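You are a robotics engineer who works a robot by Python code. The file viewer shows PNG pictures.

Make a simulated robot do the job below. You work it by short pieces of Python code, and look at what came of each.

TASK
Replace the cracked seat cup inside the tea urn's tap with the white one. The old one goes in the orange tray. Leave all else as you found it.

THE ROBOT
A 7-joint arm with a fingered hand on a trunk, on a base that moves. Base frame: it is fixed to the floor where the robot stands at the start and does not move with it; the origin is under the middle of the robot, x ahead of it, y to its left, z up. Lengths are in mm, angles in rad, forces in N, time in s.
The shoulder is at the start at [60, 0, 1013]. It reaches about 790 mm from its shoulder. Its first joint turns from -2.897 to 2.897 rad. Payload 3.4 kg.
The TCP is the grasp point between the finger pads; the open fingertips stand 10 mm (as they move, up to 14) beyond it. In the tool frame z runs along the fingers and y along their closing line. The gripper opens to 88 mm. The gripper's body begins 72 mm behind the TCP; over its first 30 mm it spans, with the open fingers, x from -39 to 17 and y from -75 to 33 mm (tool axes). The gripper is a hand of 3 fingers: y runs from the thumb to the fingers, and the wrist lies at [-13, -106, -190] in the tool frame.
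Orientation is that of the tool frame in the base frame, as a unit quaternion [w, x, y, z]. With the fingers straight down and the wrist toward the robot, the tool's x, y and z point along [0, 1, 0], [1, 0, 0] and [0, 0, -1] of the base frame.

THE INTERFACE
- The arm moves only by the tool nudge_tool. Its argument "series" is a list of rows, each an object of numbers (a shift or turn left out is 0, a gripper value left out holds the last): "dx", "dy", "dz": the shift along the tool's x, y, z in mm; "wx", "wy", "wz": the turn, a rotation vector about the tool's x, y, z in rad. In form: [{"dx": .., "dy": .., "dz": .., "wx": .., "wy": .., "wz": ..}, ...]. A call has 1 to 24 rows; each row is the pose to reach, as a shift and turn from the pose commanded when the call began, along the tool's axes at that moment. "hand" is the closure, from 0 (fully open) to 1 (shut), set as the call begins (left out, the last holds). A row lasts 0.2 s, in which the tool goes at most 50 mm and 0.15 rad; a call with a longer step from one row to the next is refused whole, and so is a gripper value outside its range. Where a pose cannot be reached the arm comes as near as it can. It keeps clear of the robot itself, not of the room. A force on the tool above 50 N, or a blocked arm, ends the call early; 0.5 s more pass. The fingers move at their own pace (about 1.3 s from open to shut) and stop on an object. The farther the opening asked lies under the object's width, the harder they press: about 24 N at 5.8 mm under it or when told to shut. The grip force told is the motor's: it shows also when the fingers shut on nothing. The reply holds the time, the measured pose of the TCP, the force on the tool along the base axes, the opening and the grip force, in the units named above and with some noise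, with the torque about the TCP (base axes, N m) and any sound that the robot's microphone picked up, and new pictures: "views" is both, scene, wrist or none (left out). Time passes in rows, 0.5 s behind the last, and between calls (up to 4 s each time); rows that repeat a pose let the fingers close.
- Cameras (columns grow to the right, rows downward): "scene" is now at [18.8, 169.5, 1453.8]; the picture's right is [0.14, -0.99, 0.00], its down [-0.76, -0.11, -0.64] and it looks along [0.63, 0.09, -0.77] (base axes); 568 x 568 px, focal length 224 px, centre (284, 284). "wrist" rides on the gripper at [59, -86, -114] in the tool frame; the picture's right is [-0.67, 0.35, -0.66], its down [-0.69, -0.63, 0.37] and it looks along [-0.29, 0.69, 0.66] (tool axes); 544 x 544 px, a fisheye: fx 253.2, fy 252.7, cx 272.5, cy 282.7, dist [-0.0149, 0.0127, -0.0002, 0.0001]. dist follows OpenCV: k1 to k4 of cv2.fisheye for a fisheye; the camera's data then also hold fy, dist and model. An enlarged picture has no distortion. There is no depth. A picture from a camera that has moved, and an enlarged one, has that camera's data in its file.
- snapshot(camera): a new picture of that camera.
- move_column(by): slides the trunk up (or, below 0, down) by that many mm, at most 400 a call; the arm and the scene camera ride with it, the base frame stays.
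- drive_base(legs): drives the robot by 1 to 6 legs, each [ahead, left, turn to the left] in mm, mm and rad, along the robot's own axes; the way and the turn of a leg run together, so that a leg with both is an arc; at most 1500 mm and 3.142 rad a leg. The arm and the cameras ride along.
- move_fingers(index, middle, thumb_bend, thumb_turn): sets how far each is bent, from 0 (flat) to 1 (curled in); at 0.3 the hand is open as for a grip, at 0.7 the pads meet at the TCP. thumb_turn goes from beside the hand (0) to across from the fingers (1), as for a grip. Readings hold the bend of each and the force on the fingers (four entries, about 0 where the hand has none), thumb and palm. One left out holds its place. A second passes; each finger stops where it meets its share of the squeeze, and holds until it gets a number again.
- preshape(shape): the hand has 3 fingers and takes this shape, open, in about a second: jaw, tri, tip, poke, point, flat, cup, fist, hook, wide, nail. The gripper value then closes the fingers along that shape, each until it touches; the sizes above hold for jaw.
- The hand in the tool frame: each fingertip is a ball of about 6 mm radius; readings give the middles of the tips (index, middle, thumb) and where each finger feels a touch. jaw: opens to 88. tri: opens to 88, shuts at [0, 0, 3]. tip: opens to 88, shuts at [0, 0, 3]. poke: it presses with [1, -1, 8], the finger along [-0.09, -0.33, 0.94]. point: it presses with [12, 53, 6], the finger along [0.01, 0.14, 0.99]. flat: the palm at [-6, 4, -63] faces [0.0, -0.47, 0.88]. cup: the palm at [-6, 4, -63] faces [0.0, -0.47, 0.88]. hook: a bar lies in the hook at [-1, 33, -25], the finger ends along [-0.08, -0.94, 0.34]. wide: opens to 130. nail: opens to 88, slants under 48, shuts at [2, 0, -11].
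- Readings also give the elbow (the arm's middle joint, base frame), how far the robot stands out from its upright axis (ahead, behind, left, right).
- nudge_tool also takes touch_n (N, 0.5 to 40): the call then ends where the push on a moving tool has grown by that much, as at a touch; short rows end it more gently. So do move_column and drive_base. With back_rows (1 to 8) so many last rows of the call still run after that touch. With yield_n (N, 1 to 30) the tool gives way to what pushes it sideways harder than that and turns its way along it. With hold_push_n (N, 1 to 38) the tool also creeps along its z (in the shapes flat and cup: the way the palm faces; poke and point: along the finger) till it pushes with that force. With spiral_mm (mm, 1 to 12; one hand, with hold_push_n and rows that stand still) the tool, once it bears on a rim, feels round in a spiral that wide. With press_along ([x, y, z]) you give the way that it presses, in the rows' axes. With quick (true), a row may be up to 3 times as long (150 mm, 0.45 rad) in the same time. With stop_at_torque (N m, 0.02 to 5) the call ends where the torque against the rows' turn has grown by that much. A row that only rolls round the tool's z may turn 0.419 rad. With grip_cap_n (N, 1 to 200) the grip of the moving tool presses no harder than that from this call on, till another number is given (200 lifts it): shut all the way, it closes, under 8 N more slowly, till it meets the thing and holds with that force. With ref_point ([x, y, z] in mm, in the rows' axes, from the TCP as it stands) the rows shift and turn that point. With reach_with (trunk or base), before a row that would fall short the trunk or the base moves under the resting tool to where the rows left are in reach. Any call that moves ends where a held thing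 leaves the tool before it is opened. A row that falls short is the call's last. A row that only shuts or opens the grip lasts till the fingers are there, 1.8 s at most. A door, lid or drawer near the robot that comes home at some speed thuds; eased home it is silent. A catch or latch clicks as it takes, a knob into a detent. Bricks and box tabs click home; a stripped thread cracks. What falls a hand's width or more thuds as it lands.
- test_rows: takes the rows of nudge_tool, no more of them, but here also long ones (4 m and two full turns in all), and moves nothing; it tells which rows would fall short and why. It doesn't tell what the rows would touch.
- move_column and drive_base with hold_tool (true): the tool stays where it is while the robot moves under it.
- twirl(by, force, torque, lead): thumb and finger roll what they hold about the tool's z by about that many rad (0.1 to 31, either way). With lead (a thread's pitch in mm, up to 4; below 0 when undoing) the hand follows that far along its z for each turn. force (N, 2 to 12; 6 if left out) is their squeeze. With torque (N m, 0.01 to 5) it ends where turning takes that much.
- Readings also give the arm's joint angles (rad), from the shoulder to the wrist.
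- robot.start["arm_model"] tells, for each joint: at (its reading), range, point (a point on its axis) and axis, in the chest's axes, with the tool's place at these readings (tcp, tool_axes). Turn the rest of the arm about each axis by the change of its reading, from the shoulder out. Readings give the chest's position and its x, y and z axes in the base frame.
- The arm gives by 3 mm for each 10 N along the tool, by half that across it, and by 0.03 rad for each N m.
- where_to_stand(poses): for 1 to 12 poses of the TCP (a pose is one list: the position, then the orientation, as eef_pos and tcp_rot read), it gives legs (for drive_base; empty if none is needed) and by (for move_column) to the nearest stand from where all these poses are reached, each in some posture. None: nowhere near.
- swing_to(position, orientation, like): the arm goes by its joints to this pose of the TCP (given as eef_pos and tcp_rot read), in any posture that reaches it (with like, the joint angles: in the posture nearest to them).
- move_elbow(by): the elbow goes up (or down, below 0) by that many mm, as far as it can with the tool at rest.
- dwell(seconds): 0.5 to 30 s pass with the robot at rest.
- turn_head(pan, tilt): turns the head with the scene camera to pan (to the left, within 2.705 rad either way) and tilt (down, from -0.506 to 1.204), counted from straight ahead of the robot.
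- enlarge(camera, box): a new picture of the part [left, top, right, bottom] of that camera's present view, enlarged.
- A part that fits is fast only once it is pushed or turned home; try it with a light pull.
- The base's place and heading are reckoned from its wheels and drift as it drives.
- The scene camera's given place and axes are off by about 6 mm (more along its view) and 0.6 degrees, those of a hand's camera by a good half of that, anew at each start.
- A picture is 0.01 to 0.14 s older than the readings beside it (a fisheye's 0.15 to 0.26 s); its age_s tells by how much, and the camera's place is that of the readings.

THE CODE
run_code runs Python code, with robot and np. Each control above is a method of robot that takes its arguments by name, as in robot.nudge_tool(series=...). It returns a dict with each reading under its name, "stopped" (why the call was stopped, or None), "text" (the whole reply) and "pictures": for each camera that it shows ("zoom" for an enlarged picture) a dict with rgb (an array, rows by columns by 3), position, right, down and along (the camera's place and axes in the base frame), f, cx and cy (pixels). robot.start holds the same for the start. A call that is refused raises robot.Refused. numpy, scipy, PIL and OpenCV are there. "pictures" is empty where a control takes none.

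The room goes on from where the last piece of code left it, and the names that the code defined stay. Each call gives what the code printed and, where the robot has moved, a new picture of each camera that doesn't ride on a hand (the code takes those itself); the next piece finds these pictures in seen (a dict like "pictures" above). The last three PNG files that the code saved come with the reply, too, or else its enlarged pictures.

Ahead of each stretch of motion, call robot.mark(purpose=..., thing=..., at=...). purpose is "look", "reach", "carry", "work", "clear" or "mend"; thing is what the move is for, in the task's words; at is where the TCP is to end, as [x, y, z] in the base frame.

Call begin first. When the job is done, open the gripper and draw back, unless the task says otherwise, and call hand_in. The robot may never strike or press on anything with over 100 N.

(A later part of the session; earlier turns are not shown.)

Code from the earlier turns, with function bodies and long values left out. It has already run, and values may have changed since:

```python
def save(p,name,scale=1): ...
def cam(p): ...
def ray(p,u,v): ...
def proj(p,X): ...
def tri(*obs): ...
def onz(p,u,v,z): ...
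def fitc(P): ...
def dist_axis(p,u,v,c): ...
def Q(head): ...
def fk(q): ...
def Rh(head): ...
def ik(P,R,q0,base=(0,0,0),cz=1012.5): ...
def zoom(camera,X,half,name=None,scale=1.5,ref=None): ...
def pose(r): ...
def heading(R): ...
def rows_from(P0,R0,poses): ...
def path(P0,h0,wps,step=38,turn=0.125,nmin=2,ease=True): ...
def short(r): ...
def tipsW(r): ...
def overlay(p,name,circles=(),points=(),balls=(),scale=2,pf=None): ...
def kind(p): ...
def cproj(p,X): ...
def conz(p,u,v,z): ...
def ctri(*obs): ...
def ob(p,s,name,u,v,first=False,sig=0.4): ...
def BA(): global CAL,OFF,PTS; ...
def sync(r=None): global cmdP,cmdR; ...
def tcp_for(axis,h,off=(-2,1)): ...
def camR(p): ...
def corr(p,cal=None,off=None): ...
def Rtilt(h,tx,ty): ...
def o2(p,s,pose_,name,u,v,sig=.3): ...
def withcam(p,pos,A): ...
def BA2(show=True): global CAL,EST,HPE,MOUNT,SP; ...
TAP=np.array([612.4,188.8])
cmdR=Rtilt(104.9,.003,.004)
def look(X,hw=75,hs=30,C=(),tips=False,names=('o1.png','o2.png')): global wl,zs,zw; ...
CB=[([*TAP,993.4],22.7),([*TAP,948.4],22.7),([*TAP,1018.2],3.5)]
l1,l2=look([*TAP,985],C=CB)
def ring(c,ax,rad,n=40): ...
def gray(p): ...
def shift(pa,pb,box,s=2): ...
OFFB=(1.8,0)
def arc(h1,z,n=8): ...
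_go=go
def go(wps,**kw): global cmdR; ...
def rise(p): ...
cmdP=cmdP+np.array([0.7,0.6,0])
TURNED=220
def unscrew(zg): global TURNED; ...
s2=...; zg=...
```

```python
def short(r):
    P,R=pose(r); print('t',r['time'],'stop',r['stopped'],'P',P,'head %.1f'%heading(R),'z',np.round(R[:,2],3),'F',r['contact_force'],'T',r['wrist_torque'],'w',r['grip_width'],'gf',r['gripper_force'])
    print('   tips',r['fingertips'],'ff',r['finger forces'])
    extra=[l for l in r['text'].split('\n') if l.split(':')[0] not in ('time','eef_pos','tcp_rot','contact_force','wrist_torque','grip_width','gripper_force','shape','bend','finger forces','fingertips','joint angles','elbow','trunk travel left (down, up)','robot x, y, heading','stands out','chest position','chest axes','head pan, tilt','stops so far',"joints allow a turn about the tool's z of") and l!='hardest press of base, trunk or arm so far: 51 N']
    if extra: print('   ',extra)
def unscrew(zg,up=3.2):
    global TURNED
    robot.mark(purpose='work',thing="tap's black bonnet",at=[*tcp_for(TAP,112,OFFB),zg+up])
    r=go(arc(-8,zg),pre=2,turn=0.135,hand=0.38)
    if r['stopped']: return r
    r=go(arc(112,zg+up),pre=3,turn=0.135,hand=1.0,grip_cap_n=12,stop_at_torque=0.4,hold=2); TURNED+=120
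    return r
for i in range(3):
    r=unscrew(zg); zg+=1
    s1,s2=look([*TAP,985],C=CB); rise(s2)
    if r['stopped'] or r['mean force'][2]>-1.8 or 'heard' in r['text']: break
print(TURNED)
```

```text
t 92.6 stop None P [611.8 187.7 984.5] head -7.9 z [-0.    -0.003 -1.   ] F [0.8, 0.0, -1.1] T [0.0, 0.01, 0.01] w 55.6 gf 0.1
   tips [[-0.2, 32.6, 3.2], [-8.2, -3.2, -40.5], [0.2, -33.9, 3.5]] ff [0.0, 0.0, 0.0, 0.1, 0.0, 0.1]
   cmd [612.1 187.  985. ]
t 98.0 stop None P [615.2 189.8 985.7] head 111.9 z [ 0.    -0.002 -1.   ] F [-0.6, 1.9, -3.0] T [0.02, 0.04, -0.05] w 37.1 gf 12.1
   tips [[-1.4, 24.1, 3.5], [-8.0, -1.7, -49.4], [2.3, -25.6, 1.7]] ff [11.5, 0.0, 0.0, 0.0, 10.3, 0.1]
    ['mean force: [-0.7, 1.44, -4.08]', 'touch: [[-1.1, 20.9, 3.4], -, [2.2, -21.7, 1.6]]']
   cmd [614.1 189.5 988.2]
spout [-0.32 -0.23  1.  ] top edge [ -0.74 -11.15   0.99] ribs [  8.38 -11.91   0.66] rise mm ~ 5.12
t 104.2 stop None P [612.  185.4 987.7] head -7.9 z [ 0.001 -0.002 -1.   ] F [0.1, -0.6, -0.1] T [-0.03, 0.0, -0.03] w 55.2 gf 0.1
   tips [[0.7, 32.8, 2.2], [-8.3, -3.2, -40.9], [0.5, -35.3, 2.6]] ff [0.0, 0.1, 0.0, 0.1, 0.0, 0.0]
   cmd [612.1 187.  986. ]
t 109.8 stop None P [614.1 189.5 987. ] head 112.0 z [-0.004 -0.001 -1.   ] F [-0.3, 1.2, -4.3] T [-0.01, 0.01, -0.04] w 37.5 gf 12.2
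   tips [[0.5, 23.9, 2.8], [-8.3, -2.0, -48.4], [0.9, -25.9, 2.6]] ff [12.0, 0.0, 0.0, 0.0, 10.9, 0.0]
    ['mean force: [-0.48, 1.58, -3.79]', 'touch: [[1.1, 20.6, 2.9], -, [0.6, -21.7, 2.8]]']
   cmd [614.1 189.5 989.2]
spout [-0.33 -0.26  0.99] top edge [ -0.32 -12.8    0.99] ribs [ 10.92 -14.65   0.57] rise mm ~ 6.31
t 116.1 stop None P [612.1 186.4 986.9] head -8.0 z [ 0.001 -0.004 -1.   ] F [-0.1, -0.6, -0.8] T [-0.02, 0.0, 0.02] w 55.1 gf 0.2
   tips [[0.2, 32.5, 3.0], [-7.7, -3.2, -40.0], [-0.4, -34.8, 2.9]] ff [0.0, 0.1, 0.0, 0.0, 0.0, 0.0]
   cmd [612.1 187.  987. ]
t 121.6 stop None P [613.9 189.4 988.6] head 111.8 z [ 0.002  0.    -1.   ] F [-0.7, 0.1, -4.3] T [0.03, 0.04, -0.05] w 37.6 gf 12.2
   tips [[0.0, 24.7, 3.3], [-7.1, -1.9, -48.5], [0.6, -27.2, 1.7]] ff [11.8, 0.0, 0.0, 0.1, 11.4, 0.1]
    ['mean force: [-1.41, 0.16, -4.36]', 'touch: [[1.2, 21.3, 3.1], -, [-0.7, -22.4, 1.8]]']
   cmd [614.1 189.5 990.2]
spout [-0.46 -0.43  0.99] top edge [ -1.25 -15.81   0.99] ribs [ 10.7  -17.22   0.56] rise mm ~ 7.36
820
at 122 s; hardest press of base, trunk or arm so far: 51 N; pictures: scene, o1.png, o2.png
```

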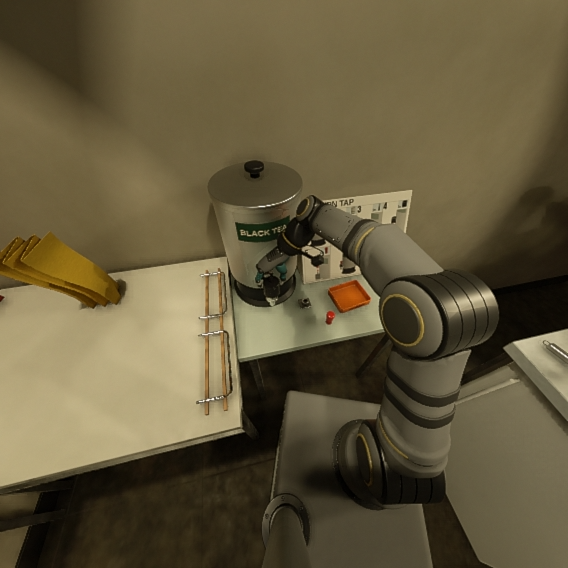

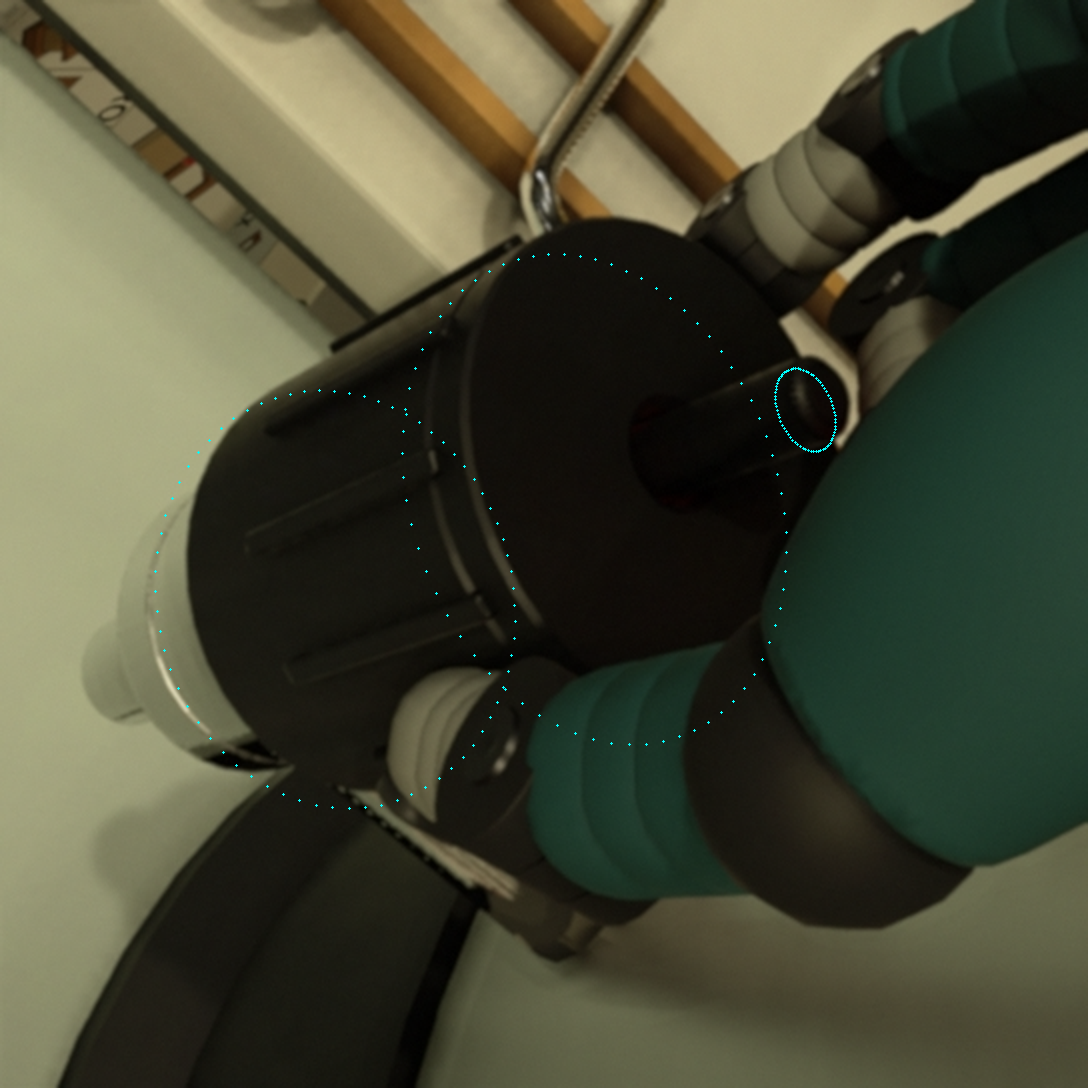

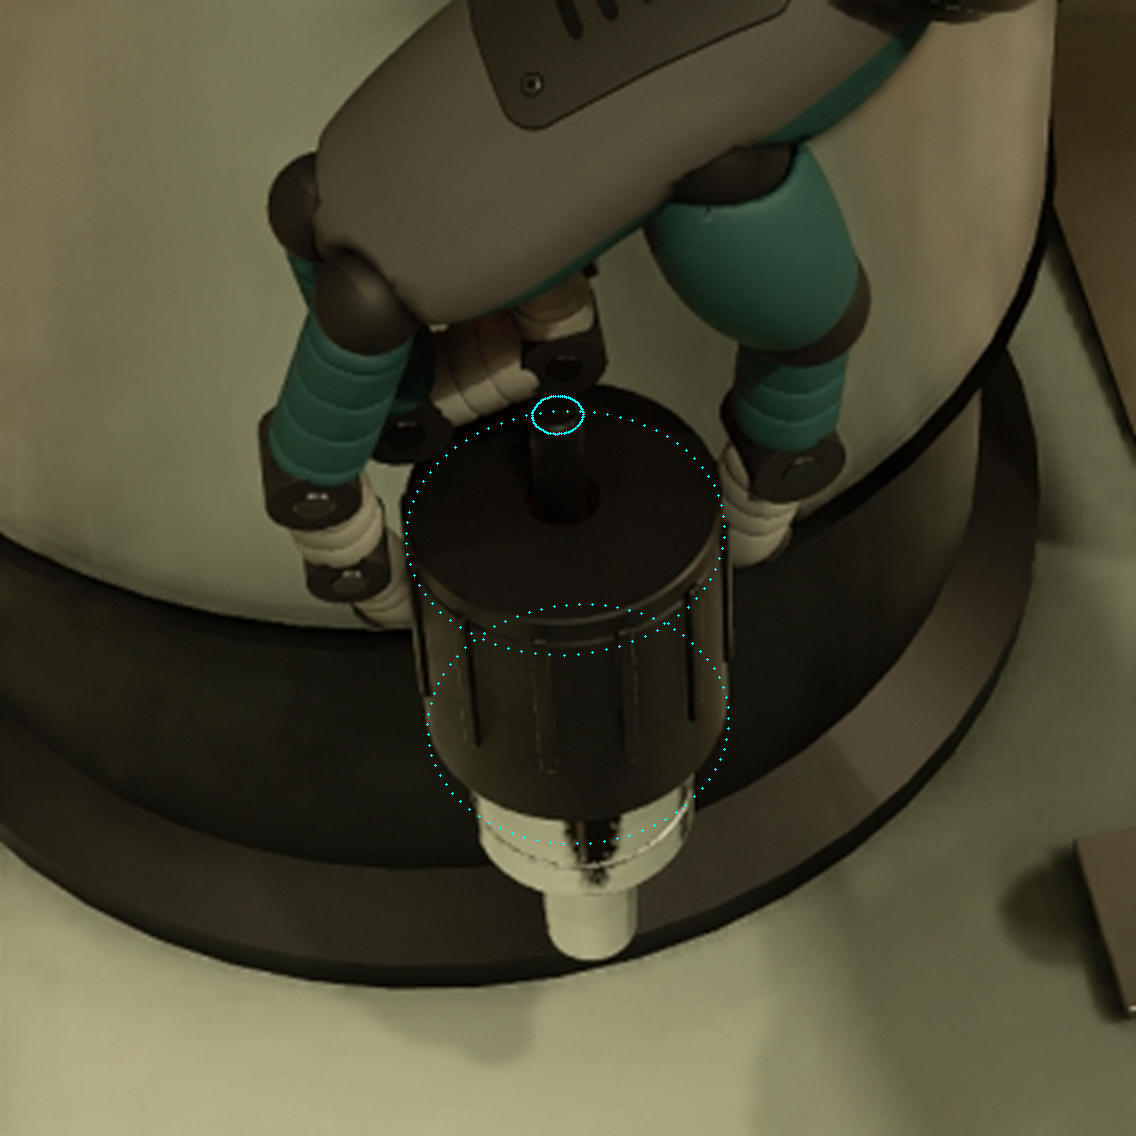

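```python
for i in range(3):
    r=unscrew(zg); zg+=1
    s1,s2=look([*TAP,985],C=CB); rise(s2)
    if r['stopped'] or r['mean force'][2]>-1.8 or 'heard' in r['text']: break
print(TURNED)
```

```text
t 128.2 stop None P [612.4 187.5 989.1] head -7.9 z [ 0.003 -0.003 -1.   ] F [-0.1, 0.6, -0.4] T [0.06, 0.01, 0.0] w 53.9 gf 0.0
   tips [[1.4, 33.2, 4.0], [-8.4, -3.2, -40.1], [0.4, -33.4, 1.4]] ff [0.1, 0.0, 0.0, 0.0, 0.0, 0.0]
   cmd [612.1 187.  988. ]
t 133.8 stop None P [614.  188.8 987.9] head 112.0 z [ 0.001  0.004 -1.   ] F [-3.0, 0.1, -4.1] T [0.03, 0.07, -0.01] w 37.0 gf 12.0
   tips [[0.2, 24.9, 3.1], [-6.8, -2.1, -49.2], [-0.3, -26.1, 2.1]] ff [11.8, 0.1, 0.0, 0.1, 11.1, 0.0]
    ['mean force: [-3.57, -0.35, -4.32]', 'touch: [[-0.3, 22.1, 2.8], -, [-1.5, -21.8, 2.2]]']
   cmd [614.1 189.5 991.2]
spout [-0.4   0.22  0.99] top edge [ -1.83 -18.06   0.99] ribs [ -1.16 -16.96   0.56] rise mm ~ 7.53
t 140.0 stop None P [612.7 185.5 989.2] head -8.2 z [ 0.001 -0.002 -1.   ] F [0.8, 0.2, -0.9] T [-0.02, 0.0, 0.03] w 53.4 gf 0.1
   tips [[-0.1, 32.7, 3.9], [-6.8, -2.7, -40.1], [-0.4, -34.5, 1.3]] ff [0.0, 0.1, 0.1, 0.1, 0.1, 0.0]
   cmd [612.1 187.  989. ]
t 145.6 stop None P [614.8 188.7 991. ] head 111.9 z [ 0.003 -0.004 -1.   ] F [-1.0, -0.2, -4.0] T [0.02, 0.02, -0.06] w 36.5 gf 12.1
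   tips [[-0.5, 25.7, 3.6], [-7.0, -2.2, -49.8], [-0.5, -26.4, 1.8]] ff [11.6, 0.0, 0.1, 0.0, 10.6, 0.0]
    ['mean force: [-1.99, 0.86, -4.43]', 'touch: [[-0.4, 21.9, 3.8], -, [0.3, -22.3, 1.7]]']
   cmd [614.1 189.5 992.2]
spout [-0.48 -0.44  0.99] top edge [ -1.86 -21.01   0.99] ribs [ -0.62 -19.74   0.56] rise mm ~ 8.46
t 152.0 stop None P [612.9 186.  989.2] head -8.0 z [ 0.  0. -1.] F [1.0, 0.9, 0.3] T [0.01, 0.0, 0.04] w 55.5 gf 0.1
   tips [[1.0, 32.4, 3.3], [-6.5, -3.8, -39.8], [-0.7, -33.7, 2.5]] ff [0.0, 0.0, 0.0, 0.0, 0.0, 0.0]
   cmd [612.1 187.  990. ]
t 157.7 stop None P [614.7 188.3 992.1] head 112.0 z [ 0.004 -0.001 -1.   ] F [0.8, -0.6, 0.1] T [-0.03, 0.04, 0.0] w 38.0 gf 11.6
   tips [[0.4, 23.5, 3.0], [-7.2, -1.9, -48.8], [0.6, -25.5, 1.7]] ff [11.5, 0.0, 0.0, 0.0, 11.7, 0.0]
    ['mean force: [0.48, -0.66, -0.29]', 'touch: [[-0.2, 21.6, 3.4], -, [0.0, -22.5, 2.3]]']
   cmd [614.1 189.5 993.2]
spout [-0.14 -0.28  1.  ] top edge [  3.78 -26.9    0.99] ribs [  3.71 -27.03   0.55] rise mm ~ 11.73
1180
at 158 s; hardest press of base, trunk or arm so far: 51 N; pictures: scene, o1.png, o2.png
```

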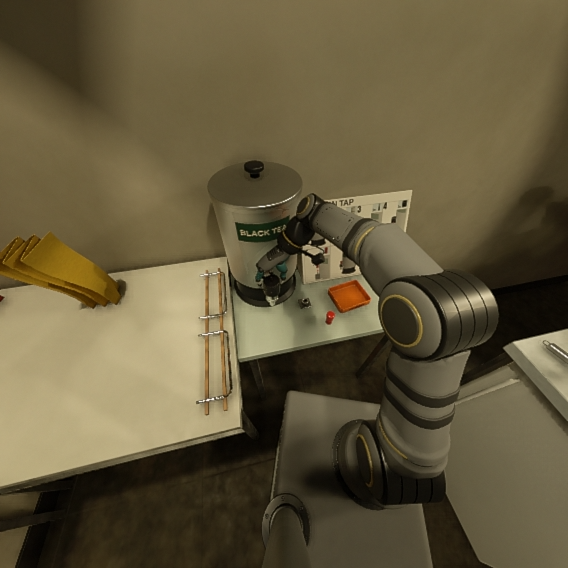

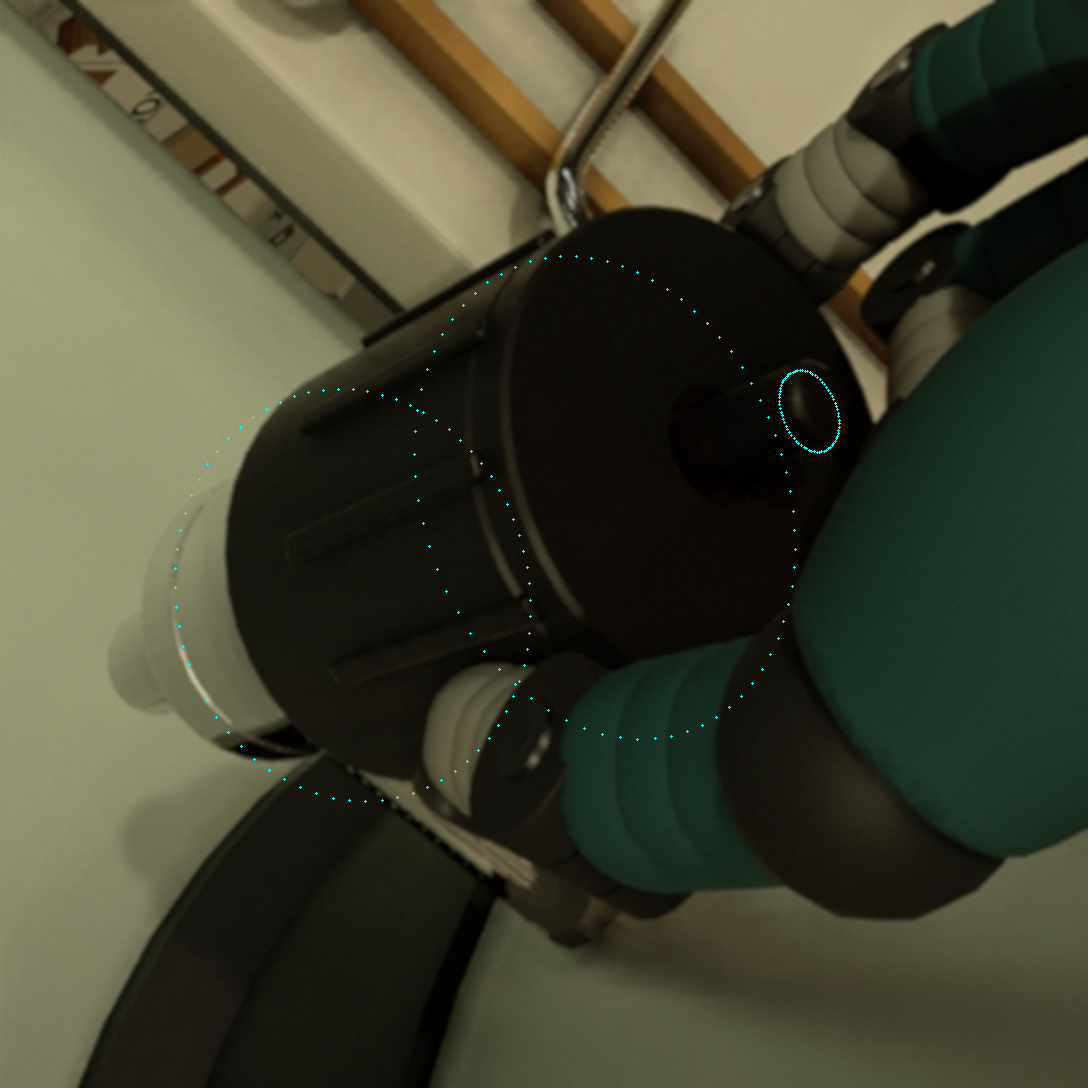

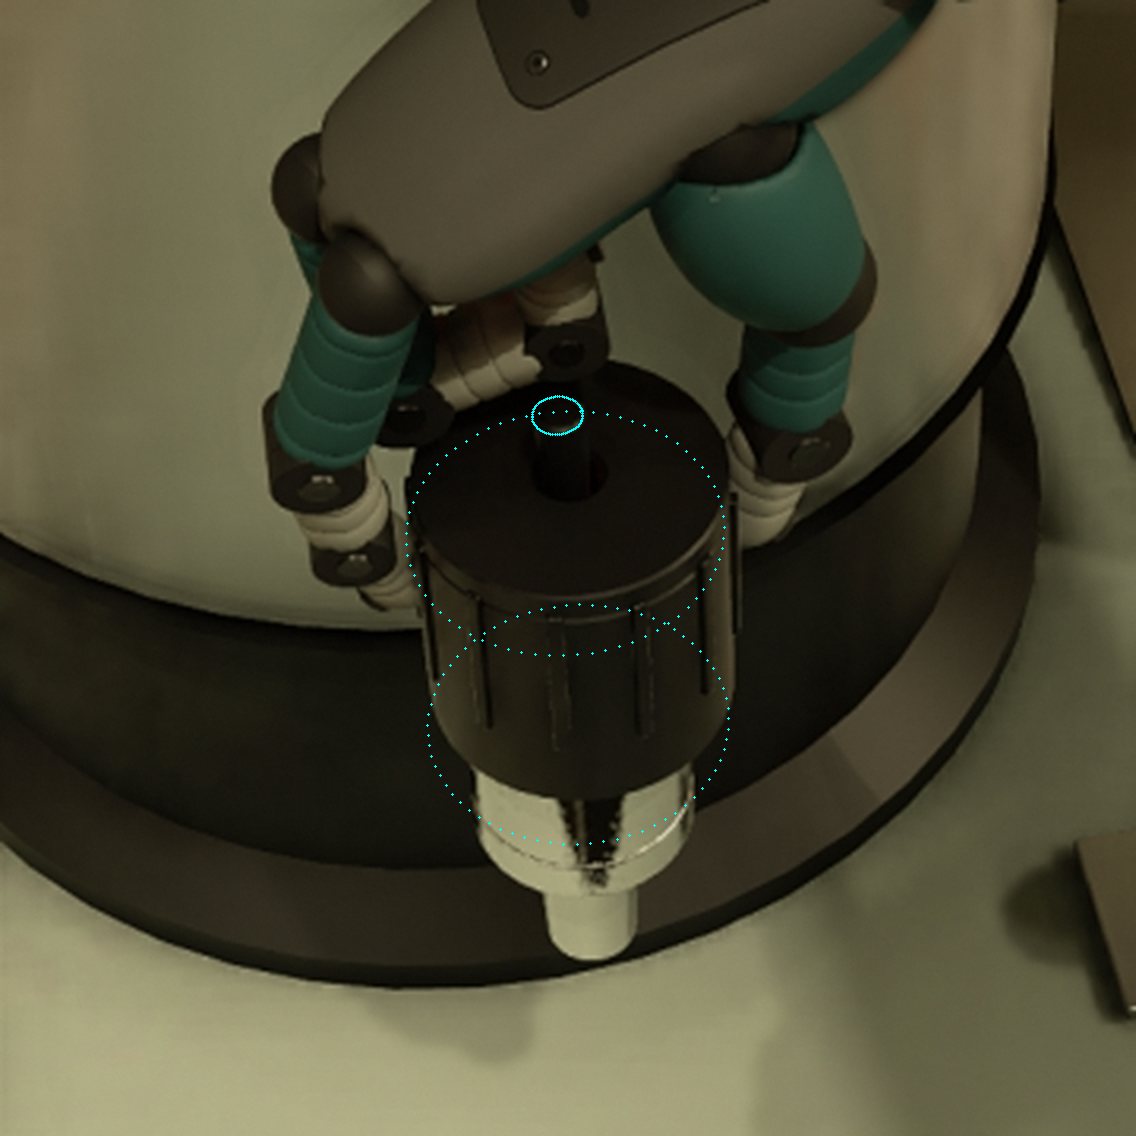

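```python
FREE_W,FREE_S,FREE_CMD=s1,s2,cmdP.copy()
x,y=cmdP[:2]+[-0.3,0.9]
robot.mark(purpose='carry',thing="tap's black bonnet",at=[588,100,831])
r=go([(x,y,1005,111),(x,y-0.3,1068,105)],step=14)
t1,t2=look([*TAP,1000],hs=35,hw=85)
t3=zoom('wrist',[*TAP,980],40,'o3.png',2,ref=corr(wl)); t3['tool']=wl['tool']
```

```text
t 159.7 stop None P [ 615.1  189.3 1067.9] head 105.2 z [ 0.002 -0.002 -1.   ] F [-0.1, 0.6, -0.3] T [-0.01, 0.02, 0.01] w 38.0 gf 12.3
   tips [[0.4, 23.5, 3.0], [-7.2, -1.9, -48.8], [0.6, -25.5, 1.7]] ff [11.5, 0.0, 0.0, 0.0, 11.5, 0.1]
    ['touch: [[-0.8, 20.7, 2.6], -, [0.5, -22.9, 2.2]]']
   cmd [ 613.8  190.1 1068. ]
at 160 s; hardest press of base, trunk or arm so far: 51 N; pictures: scene, o1.png, o2.png, o3.png
```

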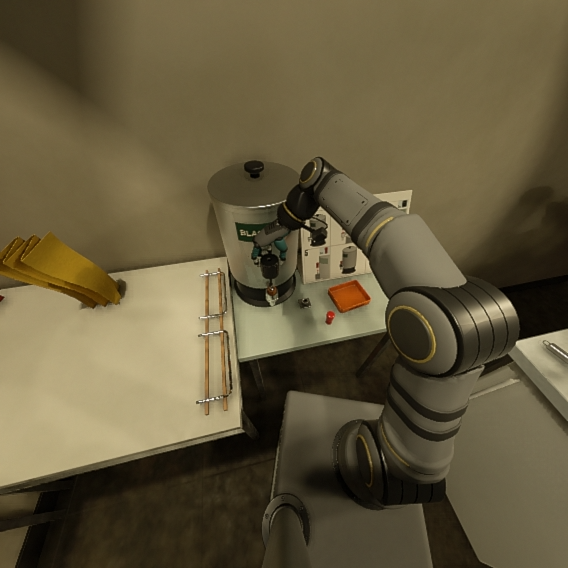

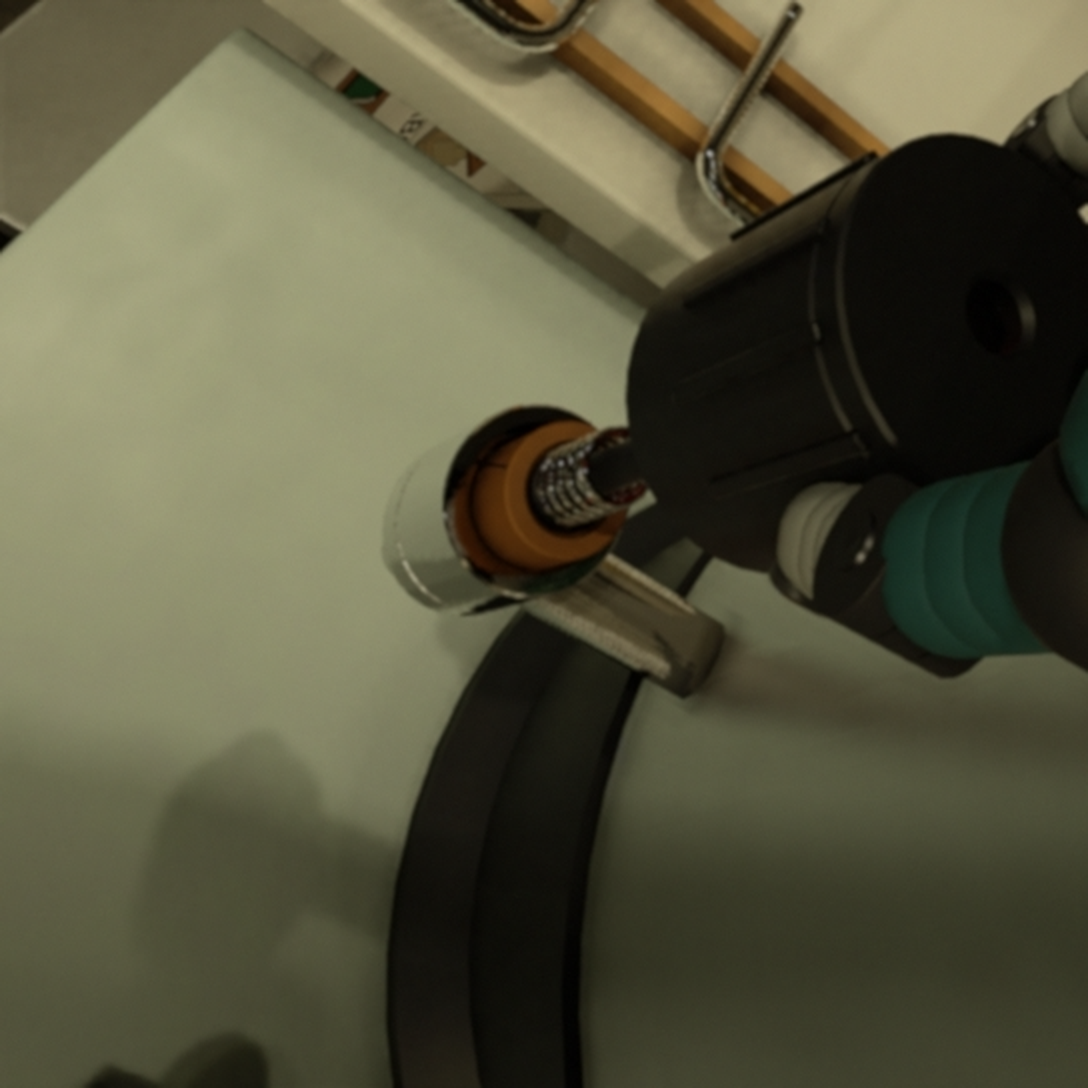

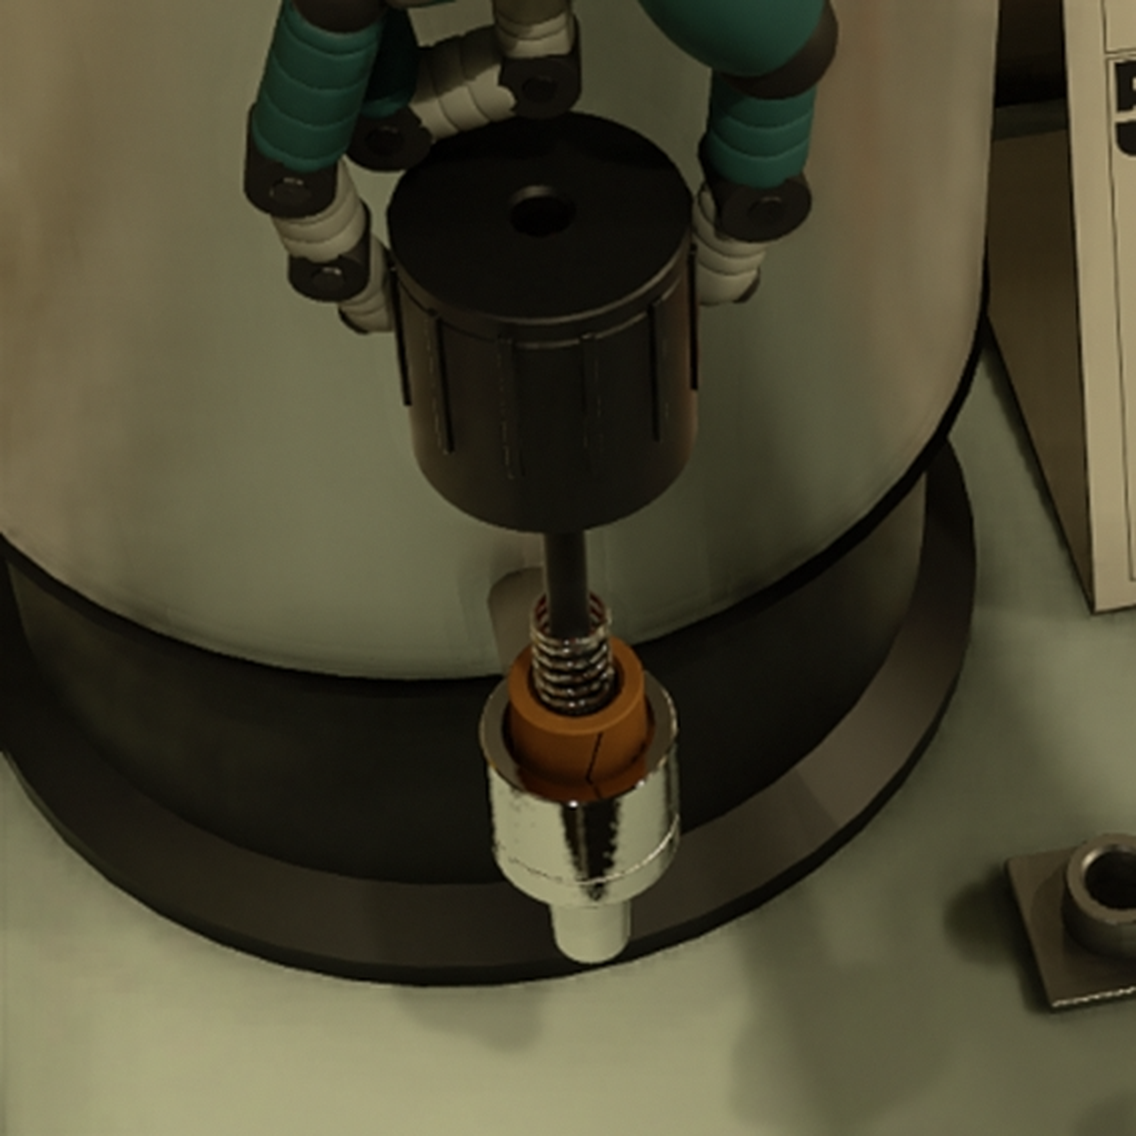

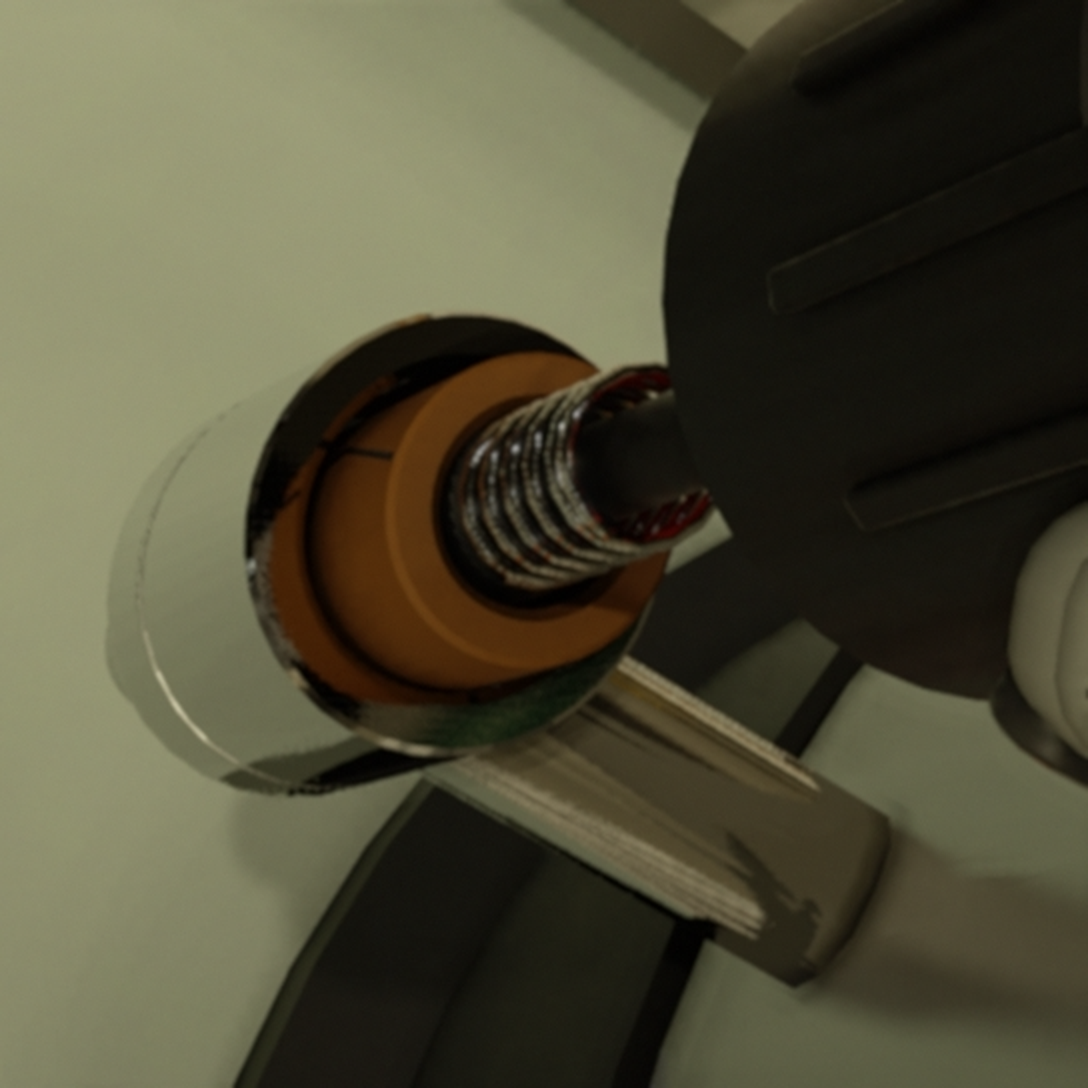

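```python
def on_axis(p,u,v,c):
    o,d=ray(corr(p),u,v); t=((np.array(c[:2])-o[:2])@d[:2])/(d[:2]@d[:2]); X=o+t*d; return np.round(X,1),round(t,1)
for n,(u,v) in dict(body=(579,733),cup=(577,683),spring=(571,618)).items(): print(n,on_axis(t2,u/2,v/2,TAP))
print('scale mm/px2',600/t2['f']/2)
robot.mark(purpose='carry',thing="tap's black bonnet",at=[588,98,833])
r=go([(603,135,1060,105),(590,100,980,105),(588,98,900,105),(588,98,843,105)],step=36)
r=go([(588,98,825,105)],step=2.5,ease=False,touch_n=2.5)
u1,u2=look([588,98,820],hs=28)
```

```text
body (array([612.4, 188.8, 955.6]), np.float64(636.4))
cup (array([612.5, 188.6, 969.6]), np.float64(625.4))
spring (array([612.4, 188.8, 987.1]), np.float64(611.7))
scale mm/px2 0.16501650165016502
t 162.3 stop None P [588.3  96.8 844.3] head 105.2 z [ 0.002 -0.002 -1.   ] F [0.6, 0.0, -0.2] T [-0.01, 0.02, 0.0] w 38.0 gf 12.0
   tips [[0.4, 23.5, 3.0], [-7.2, -1.9, -48.8], [0.6, -25.5, 1.7]] ff [11.4, 0.0, 0.0, 0.1, 11.6, 0.1]
    ['touch: [[-0.2, 21.4, 3.6], -, [-0.1, -21.3, 1.8]]']
   cmd [588.  98. 843.]
t 164.2 stop stopped in row 7: the force on the tool changed by as much as was asked; the commanded pose now lies on the row's line, as far along as the tool got P [588.9  97.5 833.2] head 105.2 z [ 0.002 -0.002 -1.   ] F [-0.2, 0.5, 0.0] T [-0.03, -0.02, -0.02] w 38.0 gf 11.6
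   tips [[0.4, 23.5, 3.0], [-7.2, -1.9, -48.8], [0.6, -25.5, 1.7]] ff [12.0, 0.0, 0.0, 0.1, 12.0, 0.0]
    ['touch: [[0.3, 20.9, 3.4], -, [-0.3, -21.8, 1.9]]', "stopped in row 7: the force on the tool changed by as much as was asked; the commanded pose now lies on the row's line, as far along as the tool got"]
   cmd [588.   98.  833.2]
at 164 s; hardest press of base, trunk or arm so far: 51 N; pictures: scene, o1.png, o2.png
```

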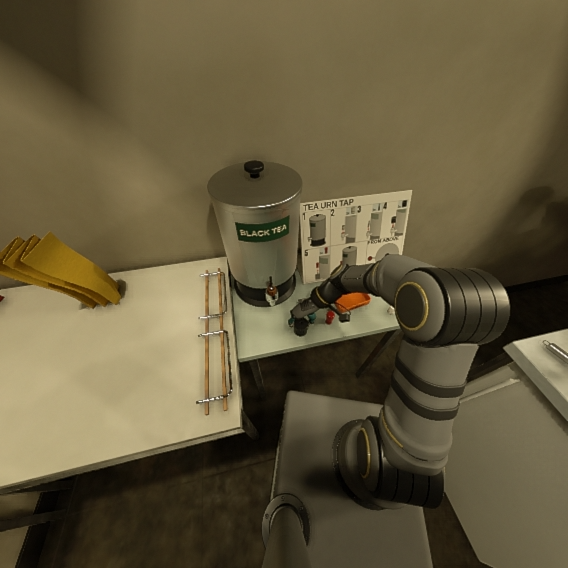

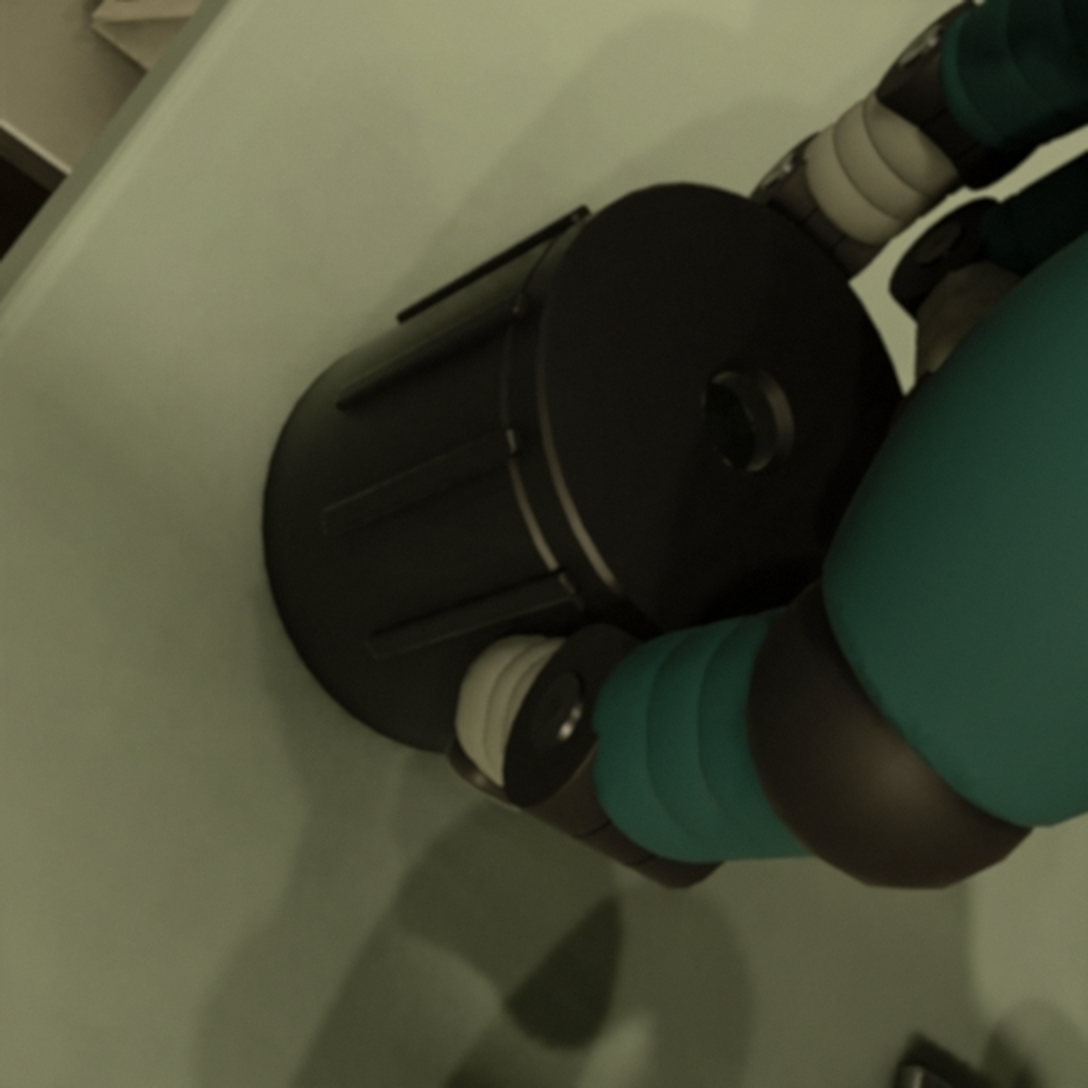

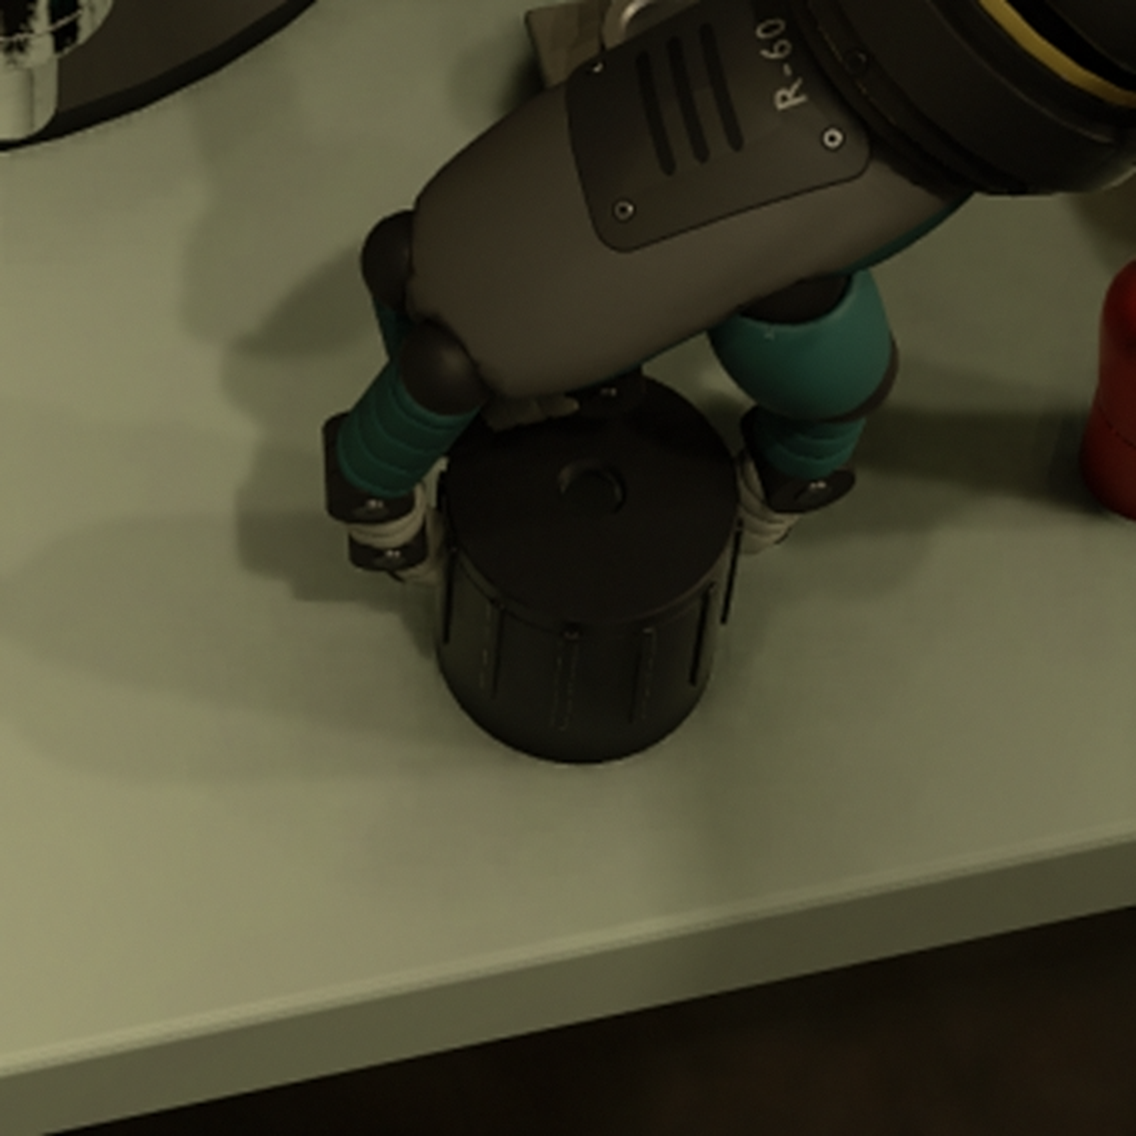

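```python
BON_TBL=cmdP.copy()
robot.mark(purpose='clear',thing="tap's black bonnet",at=[588,98,890])
r=go([(588,98,890,105)],step=30,pre=2,hand=0.35)
robot.mark(purpose='reach',thing="tap's stem",at=[*TAP,1003])
r=go([(591,102,975,105),(603,140,1040,105),(*TAP,1040,105)],step=36,hand=0.72)
CS=[([*TAP,1018.2],3.5),([*TAP,987],6.5),([*TAP,969.6],11),([*TAP,955.6],16.5)]
v1,v2=look([*TAP,1000],hw=60,hs=30,C=CS,tips=True)
v3=zoom('scene',[588,98,820],20,'o3.png')
```

```text
t 166.9 stop None P [588.9  98.1 890.7] head 105.2 z [ 0.004  0.001 -1.   ] F [0.3, 0.6, 0.7] T [-0.01, -0.02, -0.02] w 56.7 gf 0.0
   tips [[-0.1, 34.0, 3.2], [-7.5, -2.8, -40.3], [-0.3, -35.1, 3.5]] ff [0.0, 0.0, 0.1, 0.0, 0.0, 0.0]
   cmd [588.  98. 890.]
t 169.1 stop None P [ 612.9  188.4 1040. ] head 105.2 z [ 0.002 -0.002 -1.   ] F [0.5, 0.8, 0.3] T [-0.02, -0.03, 0.02] w 25.7 gf 0.2
   tips [[-0.3, 17.8, 2.8], [-7.6, -3.5, -38.4], [-0.1, -18.9, 1.3]] ff [0.1, 0.0, 0.0, 0.0, 0.0, 0.0]
   cmd [ 612.4  188.8 1040. ]
at 169 s; hardest press of base, trunk or arm so far: 51 N; pictures: scene, o1.png, o2.png, o3.png
```

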